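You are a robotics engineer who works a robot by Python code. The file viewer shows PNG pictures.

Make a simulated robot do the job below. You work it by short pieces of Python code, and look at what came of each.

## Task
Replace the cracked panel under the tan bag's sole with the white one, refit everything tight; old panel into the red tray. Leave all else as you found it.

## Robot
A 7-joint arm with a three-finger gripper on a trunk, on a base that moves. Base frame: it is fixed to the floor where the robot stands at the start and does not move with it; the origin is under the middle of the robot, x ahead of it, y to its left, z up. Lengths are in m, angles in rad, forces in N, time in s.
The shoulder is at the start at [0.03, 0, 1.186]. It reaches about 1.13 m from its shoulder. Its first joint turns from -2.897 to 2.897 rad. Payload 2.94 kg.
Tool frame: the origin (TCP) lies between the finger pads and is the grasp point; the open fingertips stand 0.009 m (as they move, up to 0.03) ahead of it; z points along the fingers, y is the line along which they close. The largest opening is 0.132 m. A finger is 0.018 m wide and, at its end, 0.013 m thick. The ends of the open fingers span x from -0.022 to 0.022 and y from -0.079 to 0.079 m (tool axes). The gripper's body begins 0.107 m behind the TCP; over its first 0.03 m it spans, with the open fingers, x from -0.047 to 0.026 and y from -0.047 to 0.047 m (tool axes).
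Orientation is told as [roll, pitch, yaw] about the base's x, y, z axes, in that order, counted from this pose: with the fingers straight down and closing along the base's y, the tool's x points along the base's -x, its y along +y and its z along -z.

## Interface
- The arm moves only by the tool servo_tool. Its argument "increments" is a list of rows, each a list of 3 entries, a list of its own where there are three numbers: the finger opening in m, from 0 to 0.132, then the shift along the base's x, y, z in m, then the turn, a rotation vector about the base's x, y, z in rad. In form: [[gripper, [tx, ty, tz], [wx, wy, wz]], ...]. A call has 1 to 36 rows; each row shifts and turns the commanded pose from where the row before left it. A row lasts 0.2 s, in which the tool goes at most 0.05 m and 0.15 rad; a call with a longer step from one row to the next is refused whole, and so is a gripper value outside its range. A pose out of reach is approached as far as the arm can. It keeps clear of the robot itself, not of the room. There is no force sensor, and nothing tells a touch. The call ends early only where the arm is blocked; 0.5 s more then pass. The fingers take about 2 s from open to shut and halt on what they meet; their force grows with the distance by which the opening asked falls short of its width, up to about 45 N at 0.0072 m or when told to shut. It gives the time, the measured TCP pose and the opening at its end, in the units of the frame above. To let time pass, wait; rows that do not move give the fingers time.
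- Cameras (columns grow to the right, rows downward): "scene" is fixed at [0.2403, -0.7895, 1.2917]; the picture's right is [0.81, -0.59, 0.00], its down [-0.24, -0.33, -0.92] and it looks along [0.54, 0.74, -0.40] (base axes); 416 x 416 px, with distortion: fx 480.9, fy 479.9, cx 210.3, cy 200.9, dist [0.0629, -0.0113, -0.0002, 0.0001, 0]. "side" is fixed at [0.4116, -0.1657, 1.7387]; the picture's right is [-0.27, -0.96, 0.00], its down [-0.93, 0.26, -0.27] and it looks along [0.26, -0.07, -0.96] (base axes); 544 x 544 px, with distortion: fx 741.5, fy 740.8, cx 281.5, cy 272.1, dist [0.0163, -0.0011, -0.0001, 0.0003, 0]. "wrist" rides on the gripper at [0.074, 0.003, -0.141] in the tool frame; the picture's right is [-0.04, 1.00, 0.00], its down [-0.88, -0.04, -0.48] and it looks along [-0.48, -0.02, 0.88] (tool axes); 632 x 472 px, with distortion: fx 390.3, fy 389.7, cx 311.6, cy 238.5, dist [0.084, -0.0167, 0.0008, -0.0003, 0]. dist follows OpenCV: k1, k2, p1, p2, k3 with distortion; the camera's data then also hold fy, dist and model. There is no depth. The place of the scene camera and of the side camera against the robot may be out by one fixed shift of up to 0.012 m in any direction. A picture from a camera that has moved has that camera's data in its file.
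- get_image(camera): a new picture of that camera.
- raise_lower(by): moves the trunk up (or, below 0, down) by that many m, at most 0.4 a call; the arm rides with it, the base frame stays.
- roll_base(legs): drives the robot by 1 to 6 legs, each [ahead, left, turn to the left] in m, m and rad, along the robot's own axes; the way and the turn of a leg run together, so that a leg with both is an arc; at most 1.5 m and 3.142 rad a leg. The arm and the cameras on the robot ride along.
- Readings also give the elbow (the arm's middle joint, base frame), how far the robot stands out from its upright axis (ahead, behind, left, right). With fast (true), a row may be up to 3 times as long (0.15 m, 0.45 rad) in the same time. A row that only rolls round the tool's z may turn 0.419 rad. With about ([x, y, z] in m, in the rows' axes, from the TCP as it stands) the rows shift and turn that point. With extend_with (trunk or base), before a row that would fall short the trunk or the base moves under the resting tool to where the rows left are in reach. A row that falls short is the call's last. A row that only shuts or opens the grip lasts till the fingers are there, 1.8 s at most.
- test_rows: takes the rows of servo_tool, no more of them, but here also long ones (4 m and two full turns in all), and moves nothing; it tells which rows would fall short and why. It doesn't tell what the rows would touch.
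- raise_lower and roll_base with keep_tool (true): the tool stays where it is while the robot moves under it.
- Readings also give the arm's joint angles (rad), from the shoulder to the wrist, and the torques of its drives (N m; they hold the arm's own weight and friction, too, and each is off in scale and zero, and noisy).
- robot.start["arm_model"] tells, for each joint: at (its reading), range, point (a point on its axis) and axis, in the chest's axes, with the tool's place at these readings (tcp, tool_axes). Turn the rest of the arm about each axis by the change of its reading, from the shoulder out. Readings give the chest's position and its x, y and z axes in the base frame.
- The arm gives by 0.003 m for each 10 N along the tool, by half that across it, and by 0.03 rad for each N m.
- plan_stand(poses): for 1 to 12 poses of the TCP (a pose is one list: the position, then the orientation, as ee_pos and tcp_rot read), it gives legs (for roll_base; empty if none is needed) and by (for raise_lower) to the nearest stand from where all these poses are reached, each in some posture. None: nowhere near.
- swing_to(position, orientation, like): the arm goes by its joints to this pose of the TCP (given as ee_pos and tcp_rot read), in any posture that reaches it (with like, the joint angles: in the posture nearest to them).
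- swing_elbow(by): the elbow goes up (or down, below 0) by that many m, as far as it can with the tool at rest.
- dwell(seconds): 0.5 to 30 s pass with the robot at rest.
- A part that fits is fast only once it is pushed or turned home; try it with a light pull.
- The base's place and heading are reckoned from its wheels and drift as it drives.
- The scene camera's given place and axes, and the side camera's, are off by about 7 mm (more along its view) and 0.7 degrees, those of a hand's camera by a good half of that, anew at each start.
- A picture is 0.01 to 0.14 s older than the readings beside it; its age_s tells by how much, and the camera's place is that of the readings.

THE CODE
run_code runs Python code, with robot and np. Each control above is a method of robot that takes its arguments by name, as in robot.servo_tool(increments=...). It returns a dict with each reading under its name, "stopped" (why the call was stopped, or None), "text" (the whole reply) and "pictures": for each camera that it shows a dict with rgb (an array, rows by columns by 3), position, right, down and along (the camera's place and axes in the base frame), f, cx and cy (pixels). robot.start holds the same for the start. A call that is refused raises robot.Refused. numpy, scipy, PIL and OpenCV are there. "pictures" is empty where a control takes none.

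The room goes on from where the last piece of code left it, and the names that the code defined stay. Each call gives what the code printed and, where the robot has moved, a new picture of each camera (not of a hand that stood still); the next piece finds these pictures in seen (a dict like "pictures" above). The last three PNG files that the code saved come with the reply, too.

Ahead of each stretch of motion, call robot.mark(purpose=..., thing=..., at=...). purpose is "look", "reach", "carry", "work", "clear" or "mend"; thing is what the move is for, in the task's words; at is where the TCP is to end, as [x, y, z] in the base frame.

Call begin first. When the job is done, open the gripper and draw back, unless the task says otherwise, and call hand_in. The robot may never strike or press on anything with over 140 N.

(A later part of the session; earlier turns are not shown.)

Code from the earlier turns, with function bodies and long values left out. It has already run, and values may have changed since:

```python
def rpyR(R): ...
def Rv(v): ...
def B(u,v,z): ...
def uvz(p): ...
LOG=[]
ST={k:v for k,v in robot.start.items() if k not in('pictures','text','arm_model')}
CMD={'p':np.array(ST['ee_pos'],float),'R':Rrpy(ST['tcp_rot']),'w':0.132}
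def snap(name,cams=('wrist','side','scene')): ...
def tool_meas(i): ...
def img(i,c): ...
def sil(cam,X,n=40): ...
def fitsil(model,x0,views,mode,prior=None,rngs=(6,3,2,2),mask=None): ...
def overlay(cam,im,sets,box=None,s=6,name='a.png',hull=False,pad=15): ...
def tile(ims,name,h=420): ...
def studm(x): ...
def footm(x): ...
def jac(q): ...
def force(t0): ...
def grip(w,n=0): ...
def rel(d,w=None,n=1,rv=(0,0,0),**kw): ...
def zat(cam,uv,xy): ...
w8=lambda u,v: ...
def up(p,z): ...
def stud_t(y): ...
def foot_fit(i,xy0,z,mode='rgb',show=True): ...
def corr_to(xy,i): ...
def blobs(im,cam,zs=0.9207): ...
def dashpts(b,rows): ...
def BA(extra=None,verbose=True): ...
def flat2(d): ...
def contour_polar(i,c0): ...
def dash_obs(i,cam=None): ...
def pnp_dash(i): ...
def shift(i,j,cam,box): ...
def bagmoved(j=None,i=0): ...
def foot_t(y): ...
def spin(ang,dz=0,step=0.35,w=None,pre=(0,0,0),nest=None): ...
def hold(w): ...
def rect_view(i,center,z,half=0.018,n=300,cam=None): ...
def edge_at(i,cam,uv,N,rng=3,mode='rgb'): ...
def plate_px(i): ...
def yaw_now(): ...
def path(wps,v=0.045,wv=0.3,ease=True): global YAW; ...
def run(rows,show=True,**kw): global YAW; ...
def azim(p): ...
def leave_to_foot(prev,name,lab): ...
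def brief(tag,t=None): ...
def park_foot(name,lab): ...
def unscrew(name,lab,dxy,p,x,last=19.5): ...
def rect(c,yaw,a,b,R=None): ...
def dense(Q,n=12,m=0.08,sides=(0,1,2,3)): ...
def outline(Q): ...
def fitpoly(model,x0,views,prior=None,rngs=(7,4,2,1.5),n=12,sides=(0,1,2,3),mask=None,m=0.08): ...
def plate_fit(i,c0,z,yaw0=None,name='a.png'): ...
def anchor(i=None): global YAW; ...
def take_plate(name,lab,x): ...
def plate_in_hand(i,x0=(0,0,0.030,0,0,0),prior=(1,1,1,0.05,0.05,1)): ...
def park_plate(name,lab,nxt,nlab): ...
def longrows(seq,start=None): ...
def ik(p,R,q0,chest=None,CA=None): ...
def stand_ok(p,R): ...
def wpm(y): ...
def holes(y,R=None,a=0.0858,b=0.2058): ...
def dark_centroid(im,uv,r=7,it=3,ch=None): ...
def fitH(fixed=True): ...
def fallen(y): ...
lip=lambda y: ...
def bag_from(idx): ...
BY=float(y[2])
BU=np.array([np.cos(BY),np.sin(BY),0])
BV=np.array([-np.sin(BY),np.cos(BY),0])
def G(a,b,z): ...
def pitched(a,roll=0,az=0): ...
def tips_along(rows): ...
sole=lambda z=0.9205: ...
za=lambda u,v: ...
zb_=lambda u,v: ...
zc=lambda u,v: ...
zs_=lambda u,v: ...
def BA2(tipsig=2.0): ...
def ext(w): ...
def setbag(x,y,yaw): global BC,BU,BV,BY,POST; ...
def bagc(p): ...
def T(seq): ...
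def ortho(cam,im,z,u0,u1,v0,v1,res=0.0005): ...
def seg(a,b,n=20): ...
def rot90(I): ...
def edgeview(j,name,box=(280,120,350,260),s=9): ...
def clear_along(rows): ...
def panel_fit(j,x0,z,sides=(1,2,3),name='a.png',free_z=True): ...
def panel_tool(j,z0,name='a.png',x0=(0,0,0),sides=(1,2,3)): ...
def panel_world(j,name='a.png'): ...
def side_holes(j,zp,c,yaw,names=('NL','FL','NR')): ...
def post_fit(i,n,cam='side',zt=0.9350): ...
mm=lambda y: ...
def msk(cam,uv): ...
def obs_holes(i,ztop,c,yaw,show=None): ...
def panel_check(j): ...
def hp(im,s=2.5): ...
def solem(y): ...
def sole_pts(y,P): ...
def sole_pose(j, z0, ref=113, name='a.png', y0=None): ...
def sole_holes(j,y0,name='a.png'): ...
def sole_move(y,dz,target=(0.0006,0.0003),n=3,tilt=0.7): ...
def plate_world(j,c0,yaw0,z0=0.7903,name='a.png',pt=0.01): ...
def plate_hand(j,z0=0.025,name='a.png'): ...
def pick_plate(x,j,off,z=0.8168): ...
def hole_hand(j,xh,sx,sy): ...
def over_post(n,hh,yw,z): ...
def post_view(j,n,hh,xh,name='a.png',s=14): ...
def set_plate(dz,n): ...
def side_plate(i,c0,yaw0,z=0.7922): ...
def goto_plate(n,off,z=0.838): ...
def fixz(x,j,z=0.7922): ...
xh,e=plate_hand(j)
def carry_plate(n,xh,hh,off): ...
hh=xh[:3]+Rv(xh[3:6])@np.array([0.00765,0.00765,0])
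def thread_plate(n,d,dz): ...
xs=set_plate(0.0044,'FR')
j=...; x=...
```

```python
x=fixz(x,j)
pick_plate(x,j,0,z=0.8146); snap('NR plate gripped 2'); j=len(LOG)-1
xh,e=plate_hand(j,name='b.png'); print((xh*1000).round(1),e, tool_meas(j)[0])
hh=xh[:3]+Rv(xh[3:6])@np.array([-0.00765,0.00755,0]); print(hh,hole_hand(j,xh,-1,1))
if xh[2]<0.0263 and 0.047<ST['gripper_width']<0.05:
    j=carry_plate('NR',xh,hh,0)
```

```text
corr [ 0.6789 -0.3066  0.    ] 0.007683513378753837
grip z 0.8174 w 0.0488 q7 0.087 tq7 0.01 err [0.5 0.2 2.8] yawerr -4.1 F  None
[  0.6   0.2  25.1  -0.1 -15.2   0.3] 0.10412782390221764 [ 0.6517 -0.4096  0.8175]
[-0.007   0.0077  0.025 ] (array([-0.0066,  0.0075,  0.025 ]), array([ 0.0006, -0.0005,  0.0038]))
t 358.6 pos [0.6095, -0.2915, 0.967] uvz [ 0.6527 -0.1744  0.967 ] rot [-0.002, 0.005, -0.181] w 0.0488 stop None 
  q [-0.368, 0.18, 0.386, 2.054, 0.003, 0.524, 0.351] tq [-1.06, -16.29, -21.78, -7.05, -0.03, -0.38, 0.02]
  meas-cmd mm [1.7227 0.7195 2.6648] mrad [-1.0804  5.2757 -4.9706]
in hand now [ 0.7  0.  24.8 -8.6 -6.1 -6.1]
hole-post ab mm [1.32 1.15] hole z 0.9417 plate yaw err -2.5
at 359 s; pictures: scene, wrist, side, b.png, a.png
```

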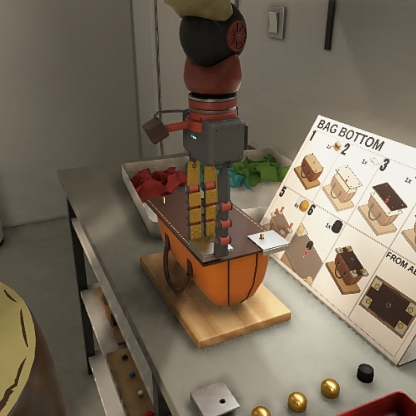

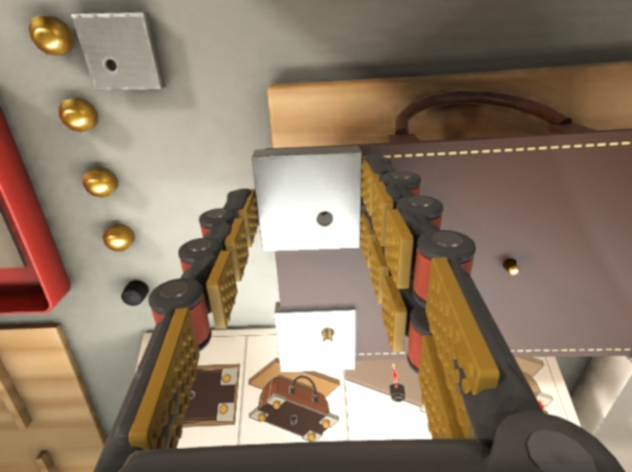

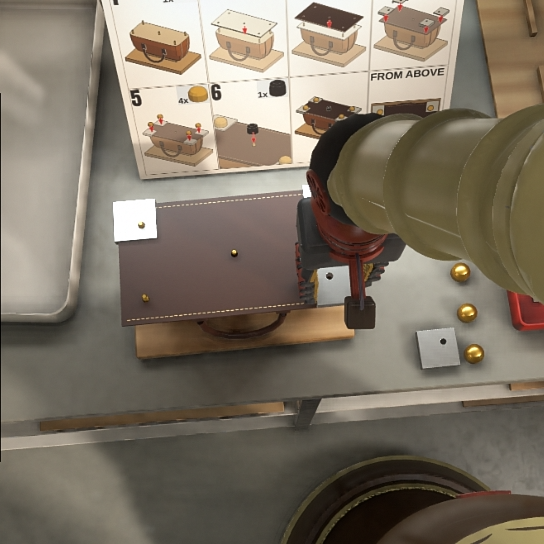

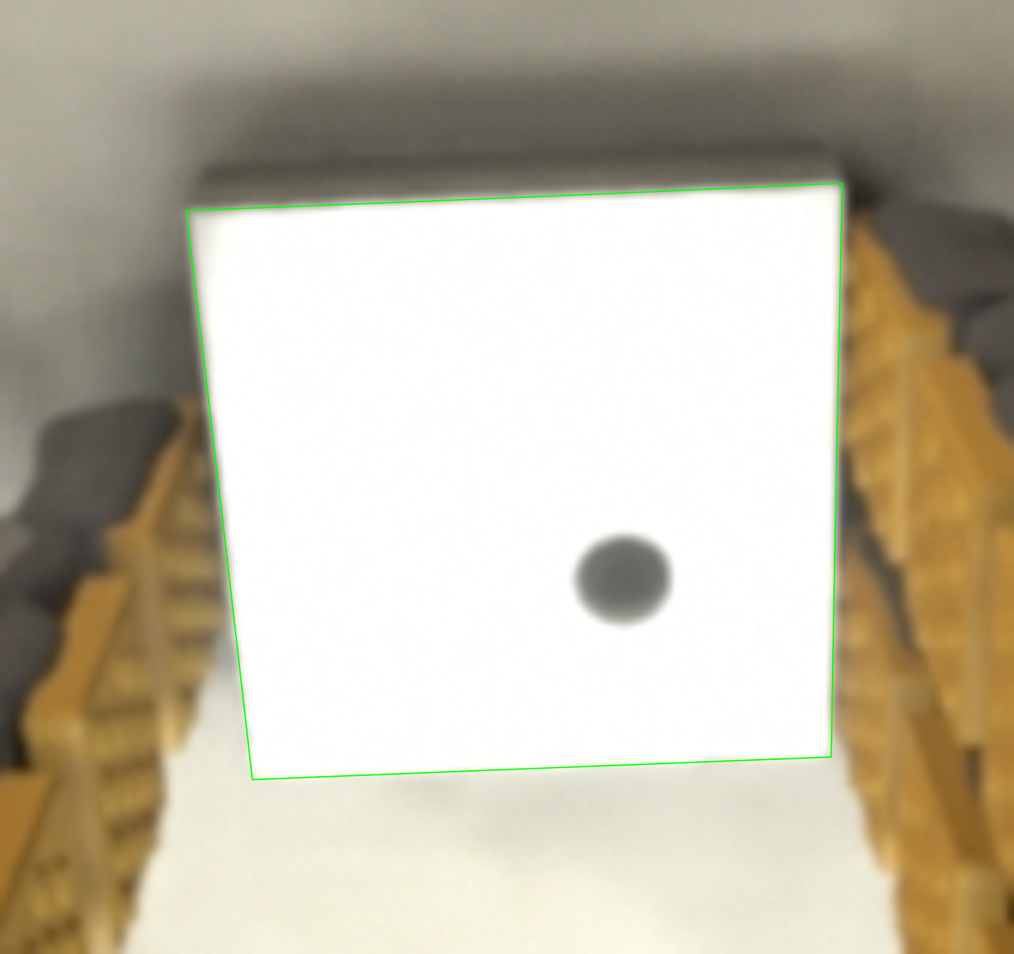

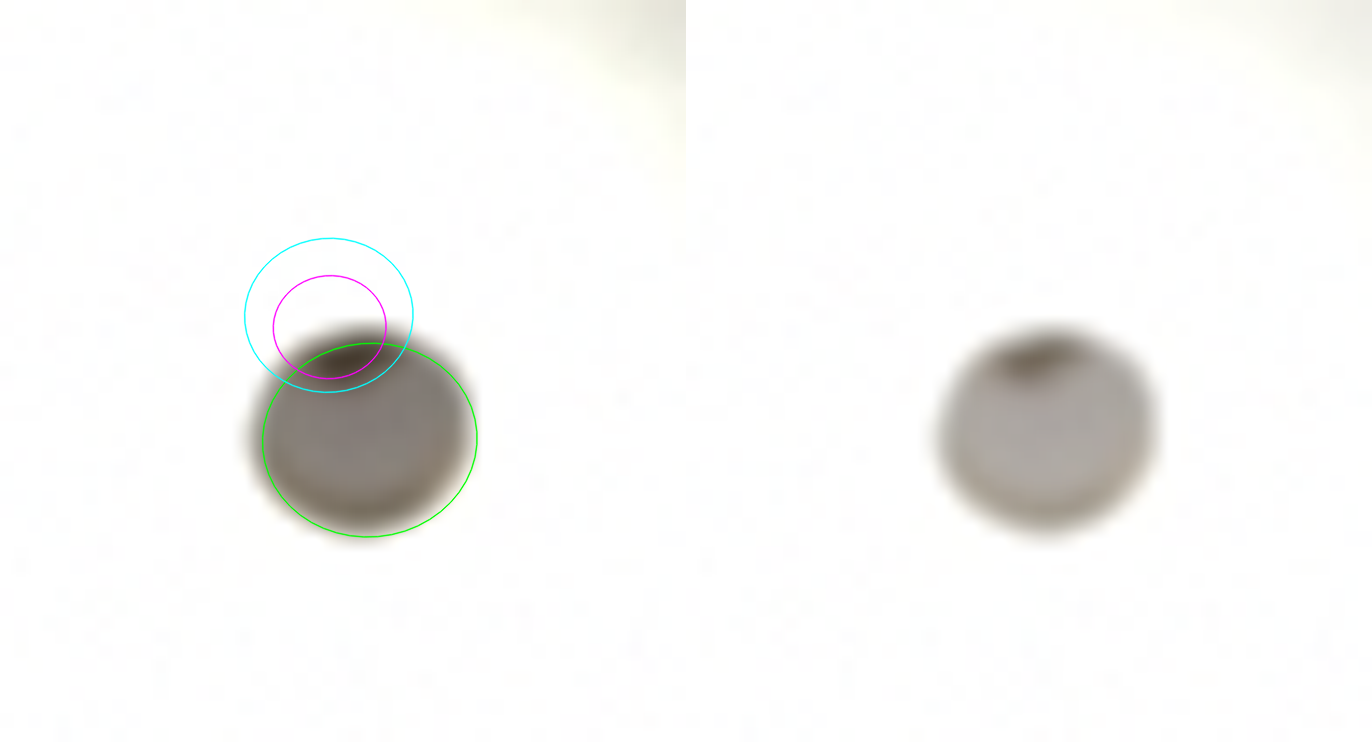

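```python
j=thread_plate('NR',-0.0009*BU-0.0005*BV,0.0088)
```

```text
down z 0.9568 w 0.0488 q7 0.349 tq7 0.0 err [0.5 0.3 1.3] yawerr -5.0 F [ 0.9 -1.  -2.4] None
at 360 s; pictures: scene, wrist, side, a.png
```

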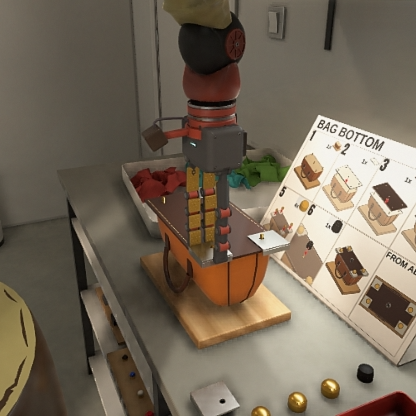

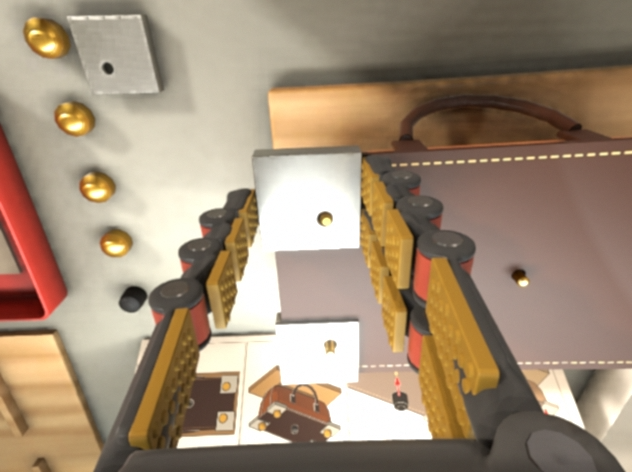

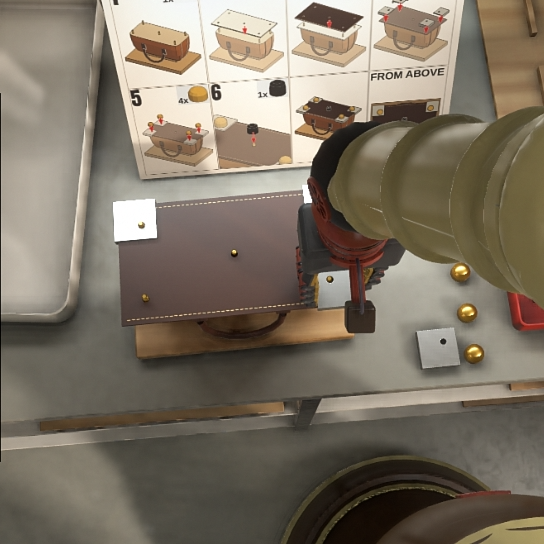

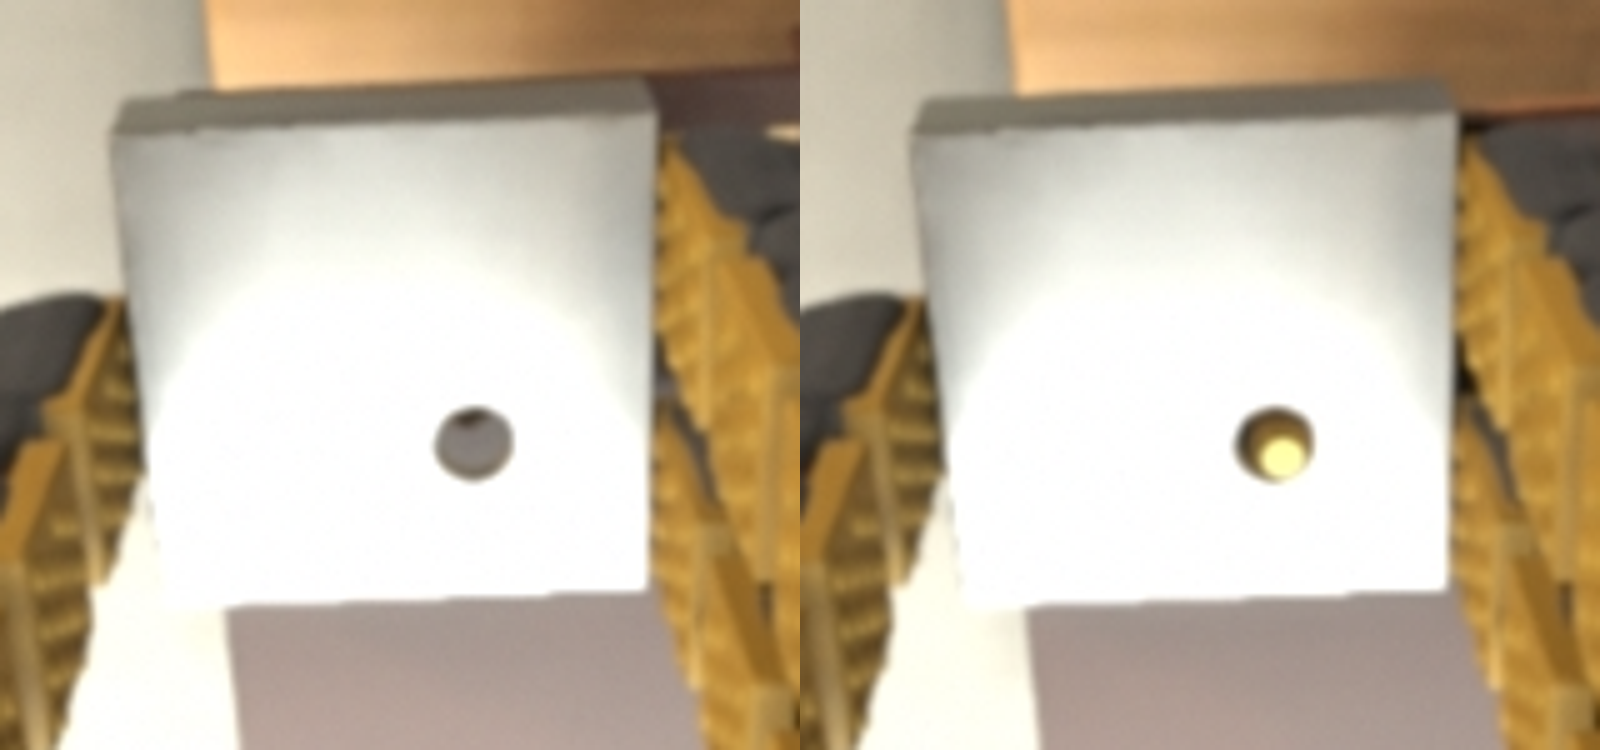

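```python
xs=set_plate(0.0043,'NR')
if abs(xs[2]-0.926)<0.003:
    x,j=goto_plate('NL',-np.pi/2)
```

```text
set z 0.9534 w 0.0488 q7 0.347 tq7 0.0 err [ 0.7 -0.9  2.2] yawerr -5.0 F [-1.6  1.1  1.8] None
NR ab [ -50.6 -111.6] z 0.9261 yaw,tilt [ 2.4  0.4 -0.9] 0.12579662538198022
t 365.9 pos [0.5252, -0.4121, 0.8414] uvz [ 0.592  -0.3085  0.8414] rot [-0.001, 0.002, -1.749] w 0.0604 stop None 
  q [-0.068, 0.251, 0.627, 2.133, 0.023, 0.127, 1.595] tq [-0.5, -15.2, -19.33, -3.4, 0.21, -0.3, 0.01]
  meas-cmd mm [0.8921 1.3491 3.4   ] mrad [ 2.1449  0.6322 -2.3429]
[ 0.5249 -0.4131  0.7925 -0.1738 -0.001   0.0012] 0.12446525644668327
at 366 s; pictures: scene, wrist, side, c.png, a.png
```

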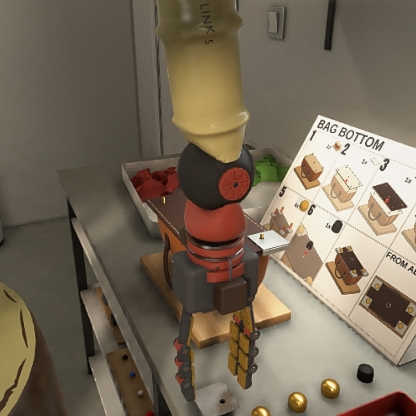

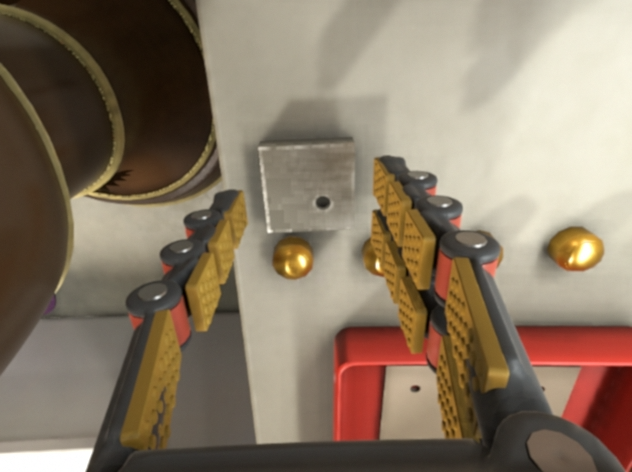

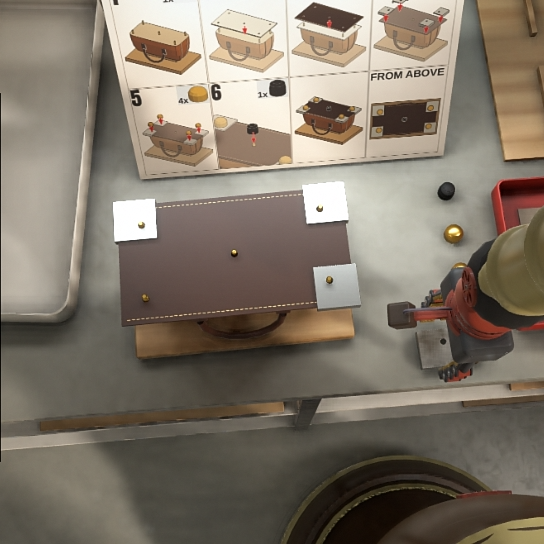

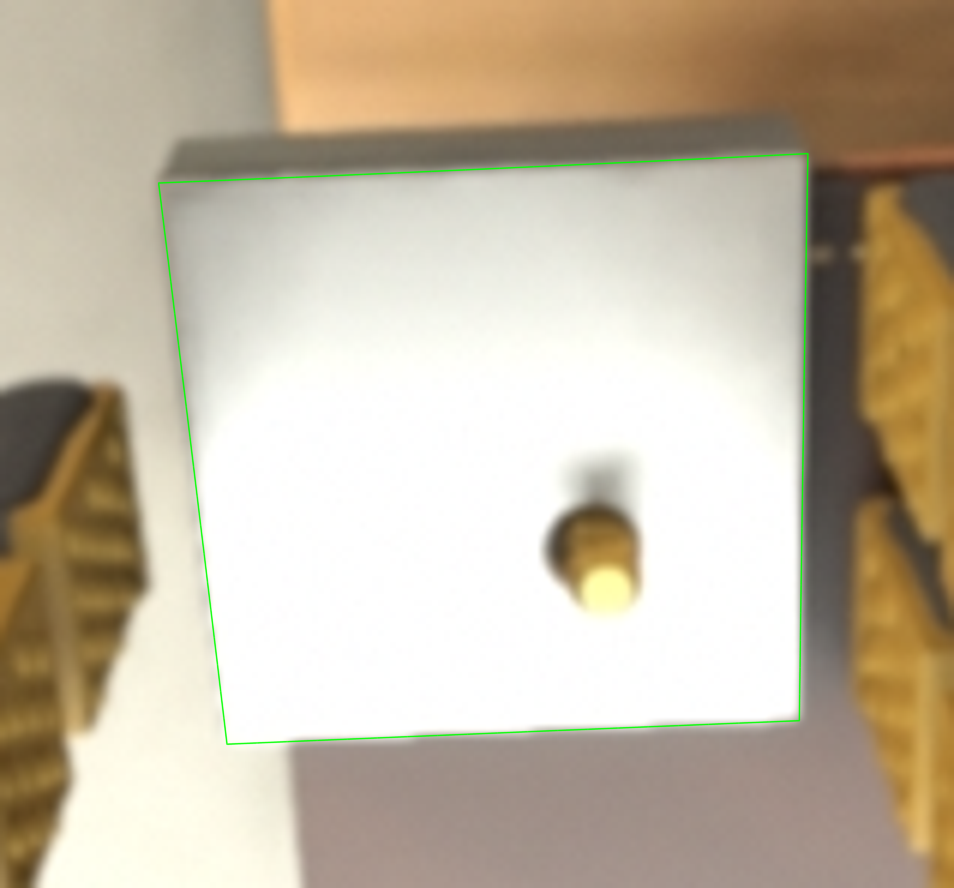

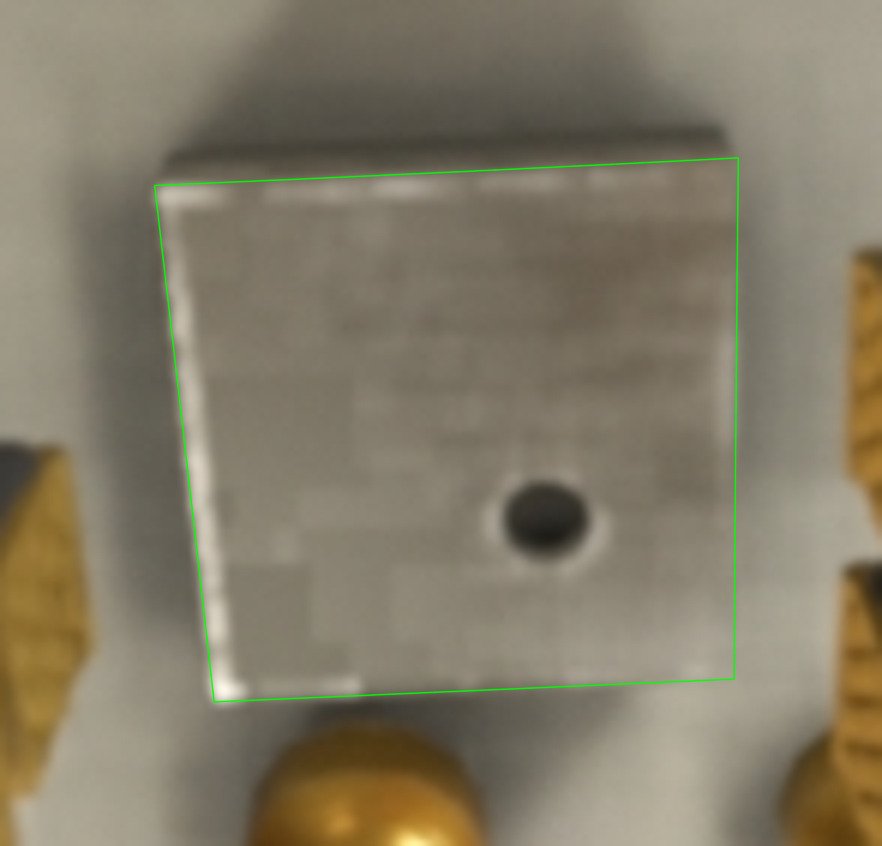

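```python
x=fixz(x,j)
pick_plate(x,j,-np.pi/2,z=0.8146); snap('NL plate gripped 2'); j=len(LOG)-1
xh,e=plate_hand(j,name='b.png'); print((xh*1000).round(1),e, tool_meas(j)[0])
hh=xh[:3]+Rv(xh[3:6])@np.array([-0.0074,0.0074,0]); print(hh,hole_hand(j,xh,-1,1))
if xh[2]<0.0263 and 0.047<ST['gripper_width']<0.05:
    j=carry_plate('NL',xh,hh,-np.pi/2)
```

```text
corr [-0.814  -1.3978  0.    ] 0.004821460571626801
grip z 0.8182 w 0.0487 q7 1.592 tq7 0.03 err [ 0.3 -0.6  3.6] yawerr -2.2 F  None
[ 1.2  0.3 24.9  2.   0.3  3.8] 0.0813790663404177 [ 0.5244 -0.4147  0.8183]
[-0.0062  0.0077  0.0249] (array([-0.0062,  0.0075,  0.0249]), array([ 0.0005, -0.0006,  0.0038]))
t 373.0 pos [0.6478, -0.0755, 0.9674] uvz [0.6506 0.0449 0.9674] rot [-0.003, 0.001, -1.744] w 0.0487 stop None 
  q [-0.75, 0.363, 0.37, 1.735, 0.003, 0.672, 2.293] tq [-0.69, -21.36, -24.41, -8.37, -0.11, -0.45, -0.03]
  meas-cmd mm [1.596  0.4136 3.2716] mrad [ 1.501   2.7833 -0.7384]
in hand now [ 1.3  0.3 24.8  3.2  1.4  5. ]
hole-post ab mm [1.47 0.21] hole z 0.9425 plate yaw err 2.6
at 373 s; pictures: scene, wrist, side, b.png, a.png
```

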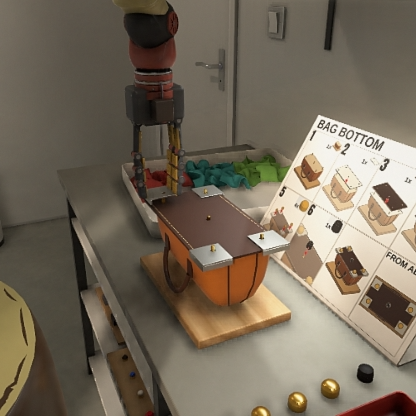

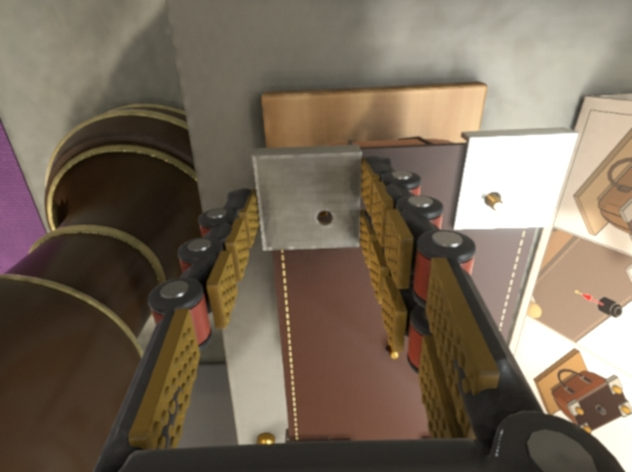

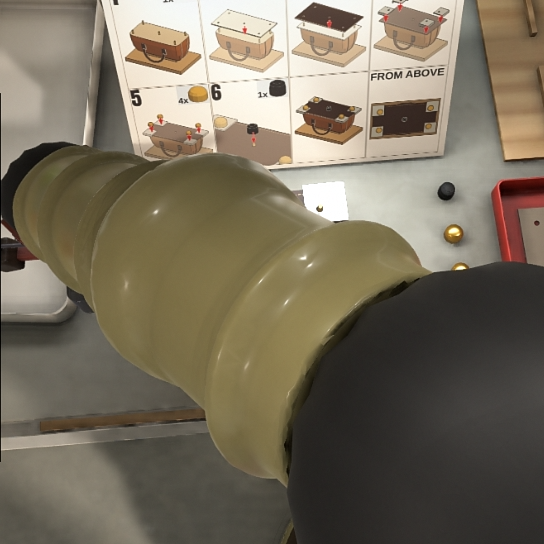

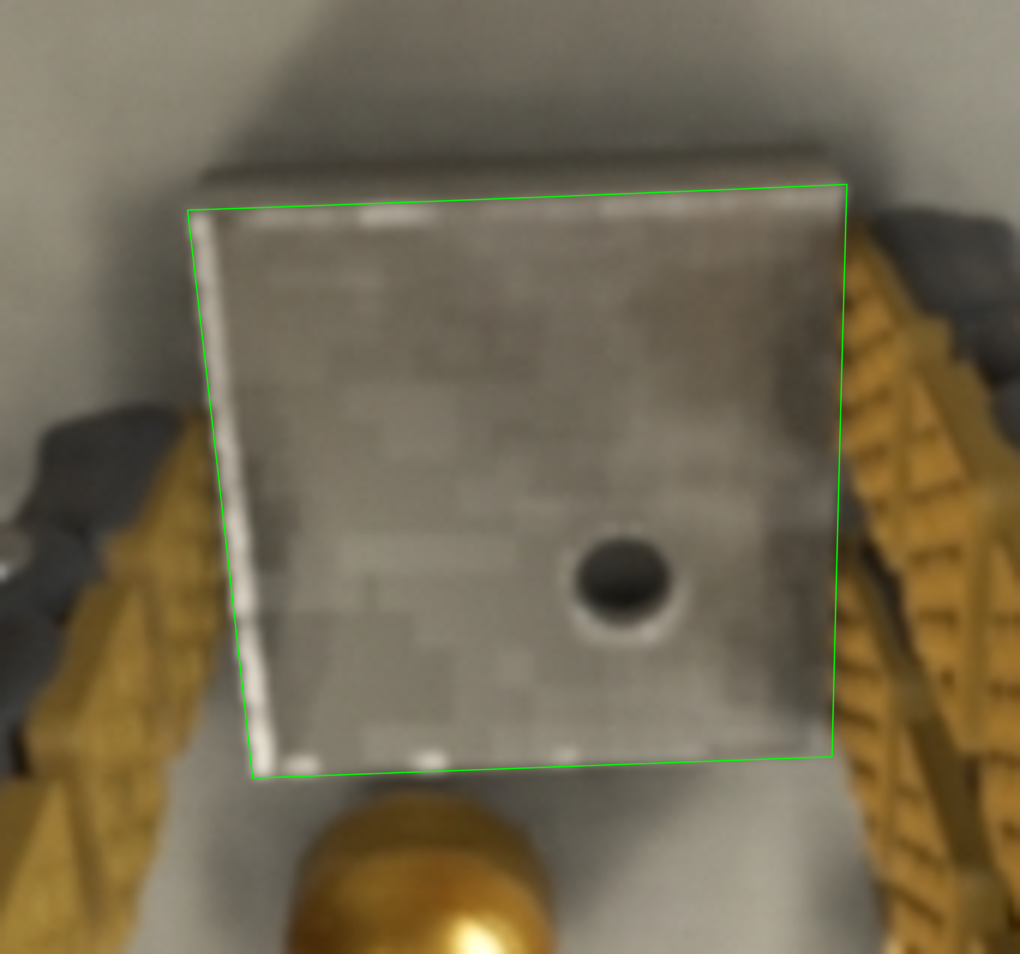

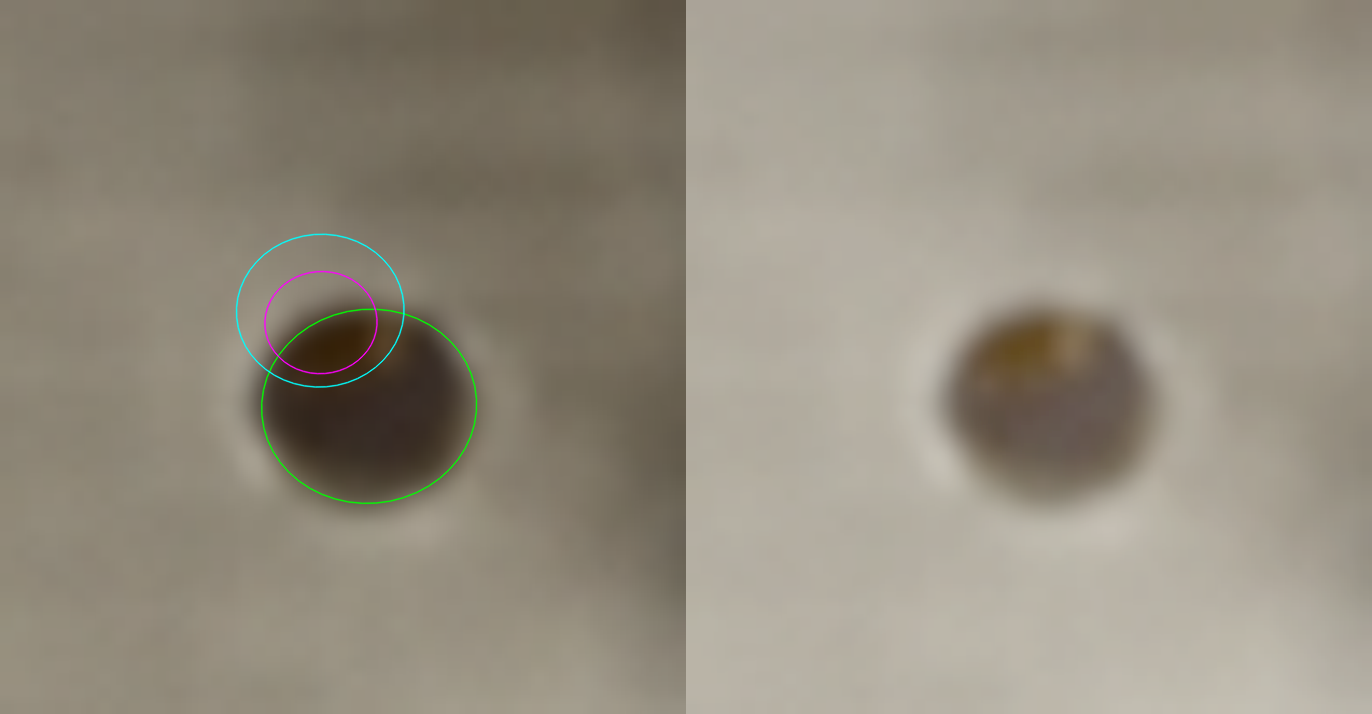

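```python
j=thread_plate('NL',-0.0007*BU,0.009)
```

```text
down z 0.9601 w 0.0487 q7 2.293 tq7 0.06 err [1.9 0.8 5. ] yawerr -0.7 F [ 0.6 -0.3 -4.4] None
at 374 s; pictures: scene, wrist, side, a.png
```

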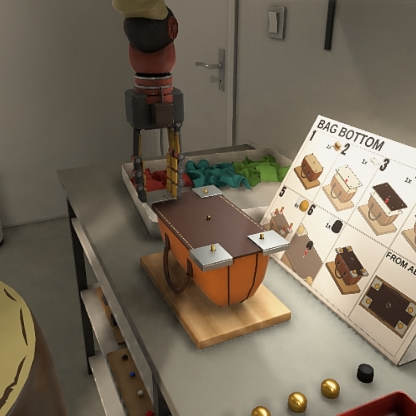

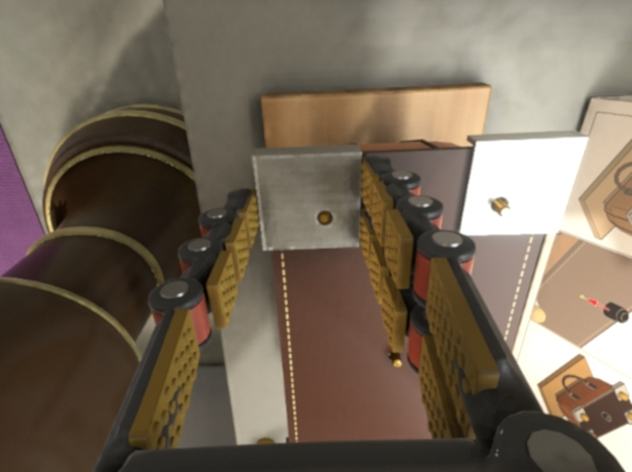

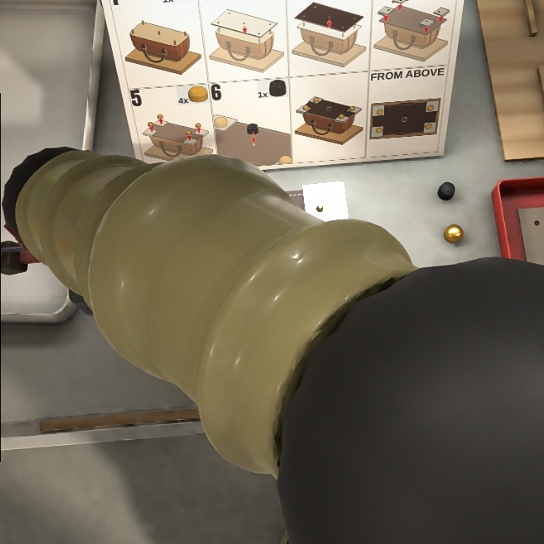

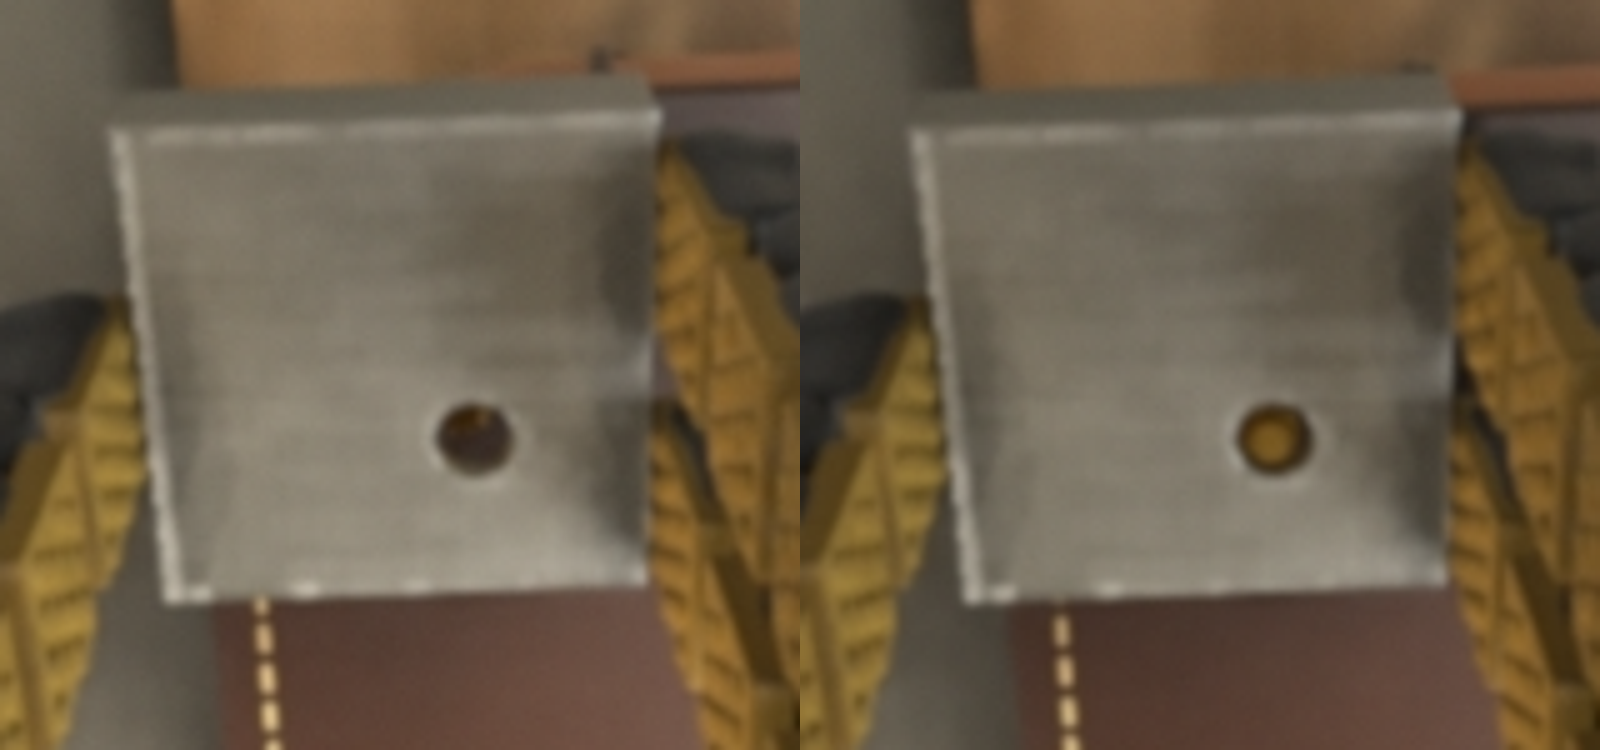

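```python
for i in (j-1,j,99):
    pp,RR,nn,ee=pnp_dash(i); x2,e=plate_hand(i,0.025,name=None)
    c=pp+RR@x2[:3]; print(i,tool_meas(i)[0],pp,nn,'plate ab',(bagc(c)[:2]*1000).round(2),'z',c[2].round(4),'yaw',round((rpyR(RR)[2]-x2[5]-BY+np.pi/2)*1000,1),(x2*1000).round(1))
tile([img(i,'scene')[170:230,130:200] for i in (99,j-1,j)],'a.png',560)
print(ST)
```

```text
167 [ 0.6478 -0.076   0.9675] [ 0.6475 -0.0755  0.967 ] (29, 12) plate ab [-48.64 111.07] z 0.9421 yaw 2.2 [ 1.3  0.3 24.9  3.1  1.3  4.9]
168 [ 0.6466 -0.075   0.9602] [ 0.6469 -0.0754  0.9602] (30, 13) plate ab [-49.22 111.06] z 0.9353 yaw 3.0 [ 1.2  0.3 24.9  4.   0.2  4.6]
99 [ 0.6468 -0.0756  0.9523] [ 0.6468 -0.0748  0.9526] (29, 17) plate ab [-49.15 110.8 ] z 0.9265 yaw -5.5 [ 0.4  0.3 26.  17.2  6.8 -1.6]
{'stopped': None, 'time': 374.0, 'ee_pos': [0.6474, -0.075, 0.9601], 'tcp_rot': [-0.003, 0.001, -1.744], 'gripper_width': 0.0487, 'joint angles': [-0.75, 0.372, 0.375, 1.733, 0.003, 0.66, 2.293], 'joint torques': [-0.06, -18.68, -22.41, -7.94, 0.01, -0.24, 0.06], 'elbow': [0.3996, -0.2292, 1.5315], "joints allow a turn about the tool's z of": [0.698, -5.236], 'trunk travel left (down, up)': [-0.251, 0.289], 'robot x, y, heading': [0.1481, -0.3601, -0.196], 'stands out': [0.503, 0.285, 0.475, 0.27], 'chest position': [0.1497, -0.3587, 1.1863], 'chest axes': [[0.9805, -0.1967, -0.0036], [0.1967, 0.9805, -0.0035], [0.0042, 0.0028, 1.0]]}
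at 374 s; pictures: a.png
```

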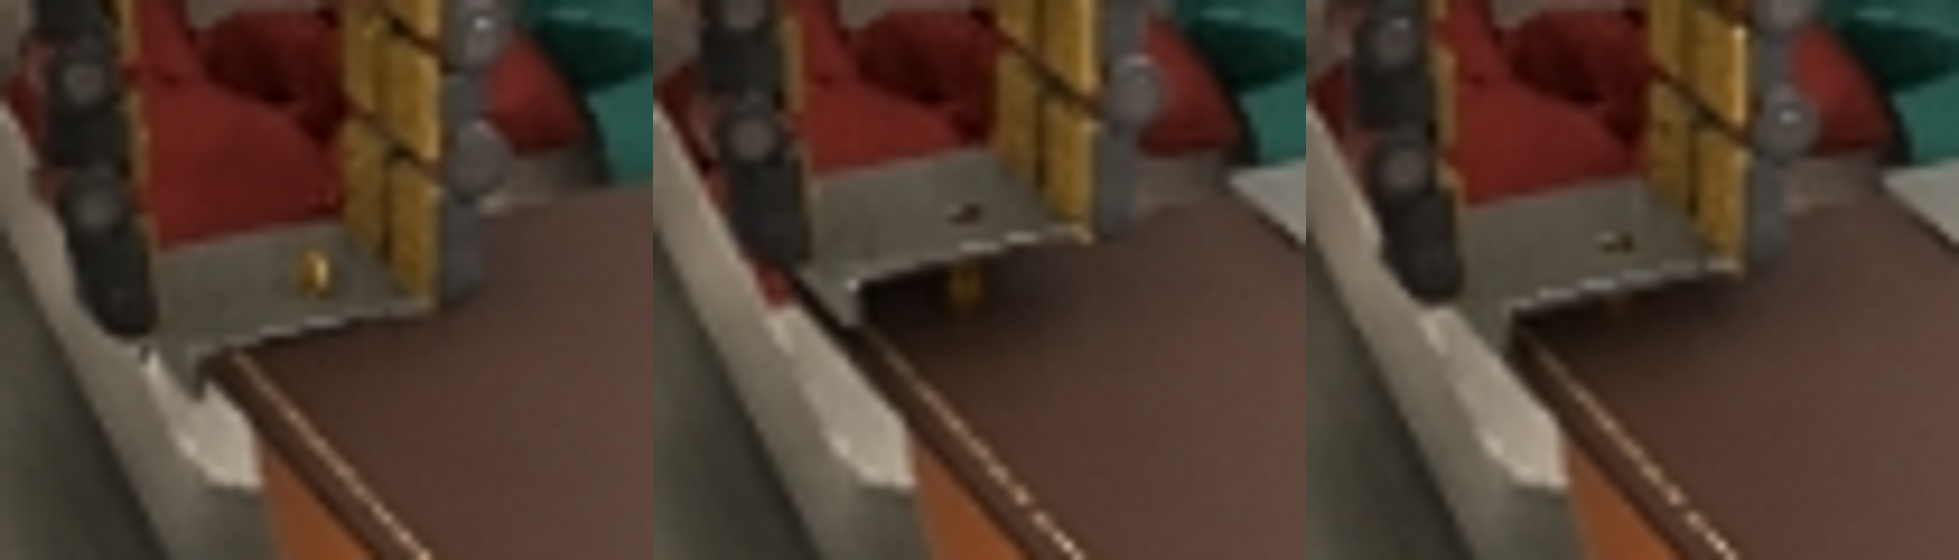

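```python
t0=LOG[j-1][2]['joint torques']
run([[0.0455,(-0.0009*BU+[0,0,0.001]).tolist(),[0,0,-0.002]],[0.0455,[0,0,0],[0,0,0]],[0.0455,[0,0,-0.0012],[0,0,0]],[0.0455,[0,0,-0.001],[0,0,0]]],show=False); brief('down',t0); snap('NL plate threaded 2'); j=len(LOG)-1
pp,RR,nn,ee=pnp_dash(j); x2,e=plate_hand(j,0.025,name=None)
c=pp+RR@x2[:3]; print(tool_meas(j)[0],pp,nn,'plate ab',(bagc(c)[:2]*1000).round(2),'z',c[2].round(4),'yaw',round((rpyR(RR)[2]-x2[5]-BY+np.pi/2)*1000,1),(x2*1000).round(1))
tile([img(j-1,'wrist')[130:280,230:390],img(j,'wrist')[130:280,230:390]],'a.png',750)
```

```text
down z 0.9562 w 0.0487 q7 2.299 tq7 -0.02 err [0.2 0.3 2.3] yawerr 1.3 F [ 0.1  1.4 -0.3] None
[ 0.6452 -0.0751  0.9561] [ 0.6455 -0.0748  0.9566] (29, 17) plate ab [-50.66 111.41] z 0.9317 yaw 2.8 [ 1.3  0.3 24.9  3.7  1.3  4.4]
at 375 s; pictures: scene, wrist, side, a.png
```

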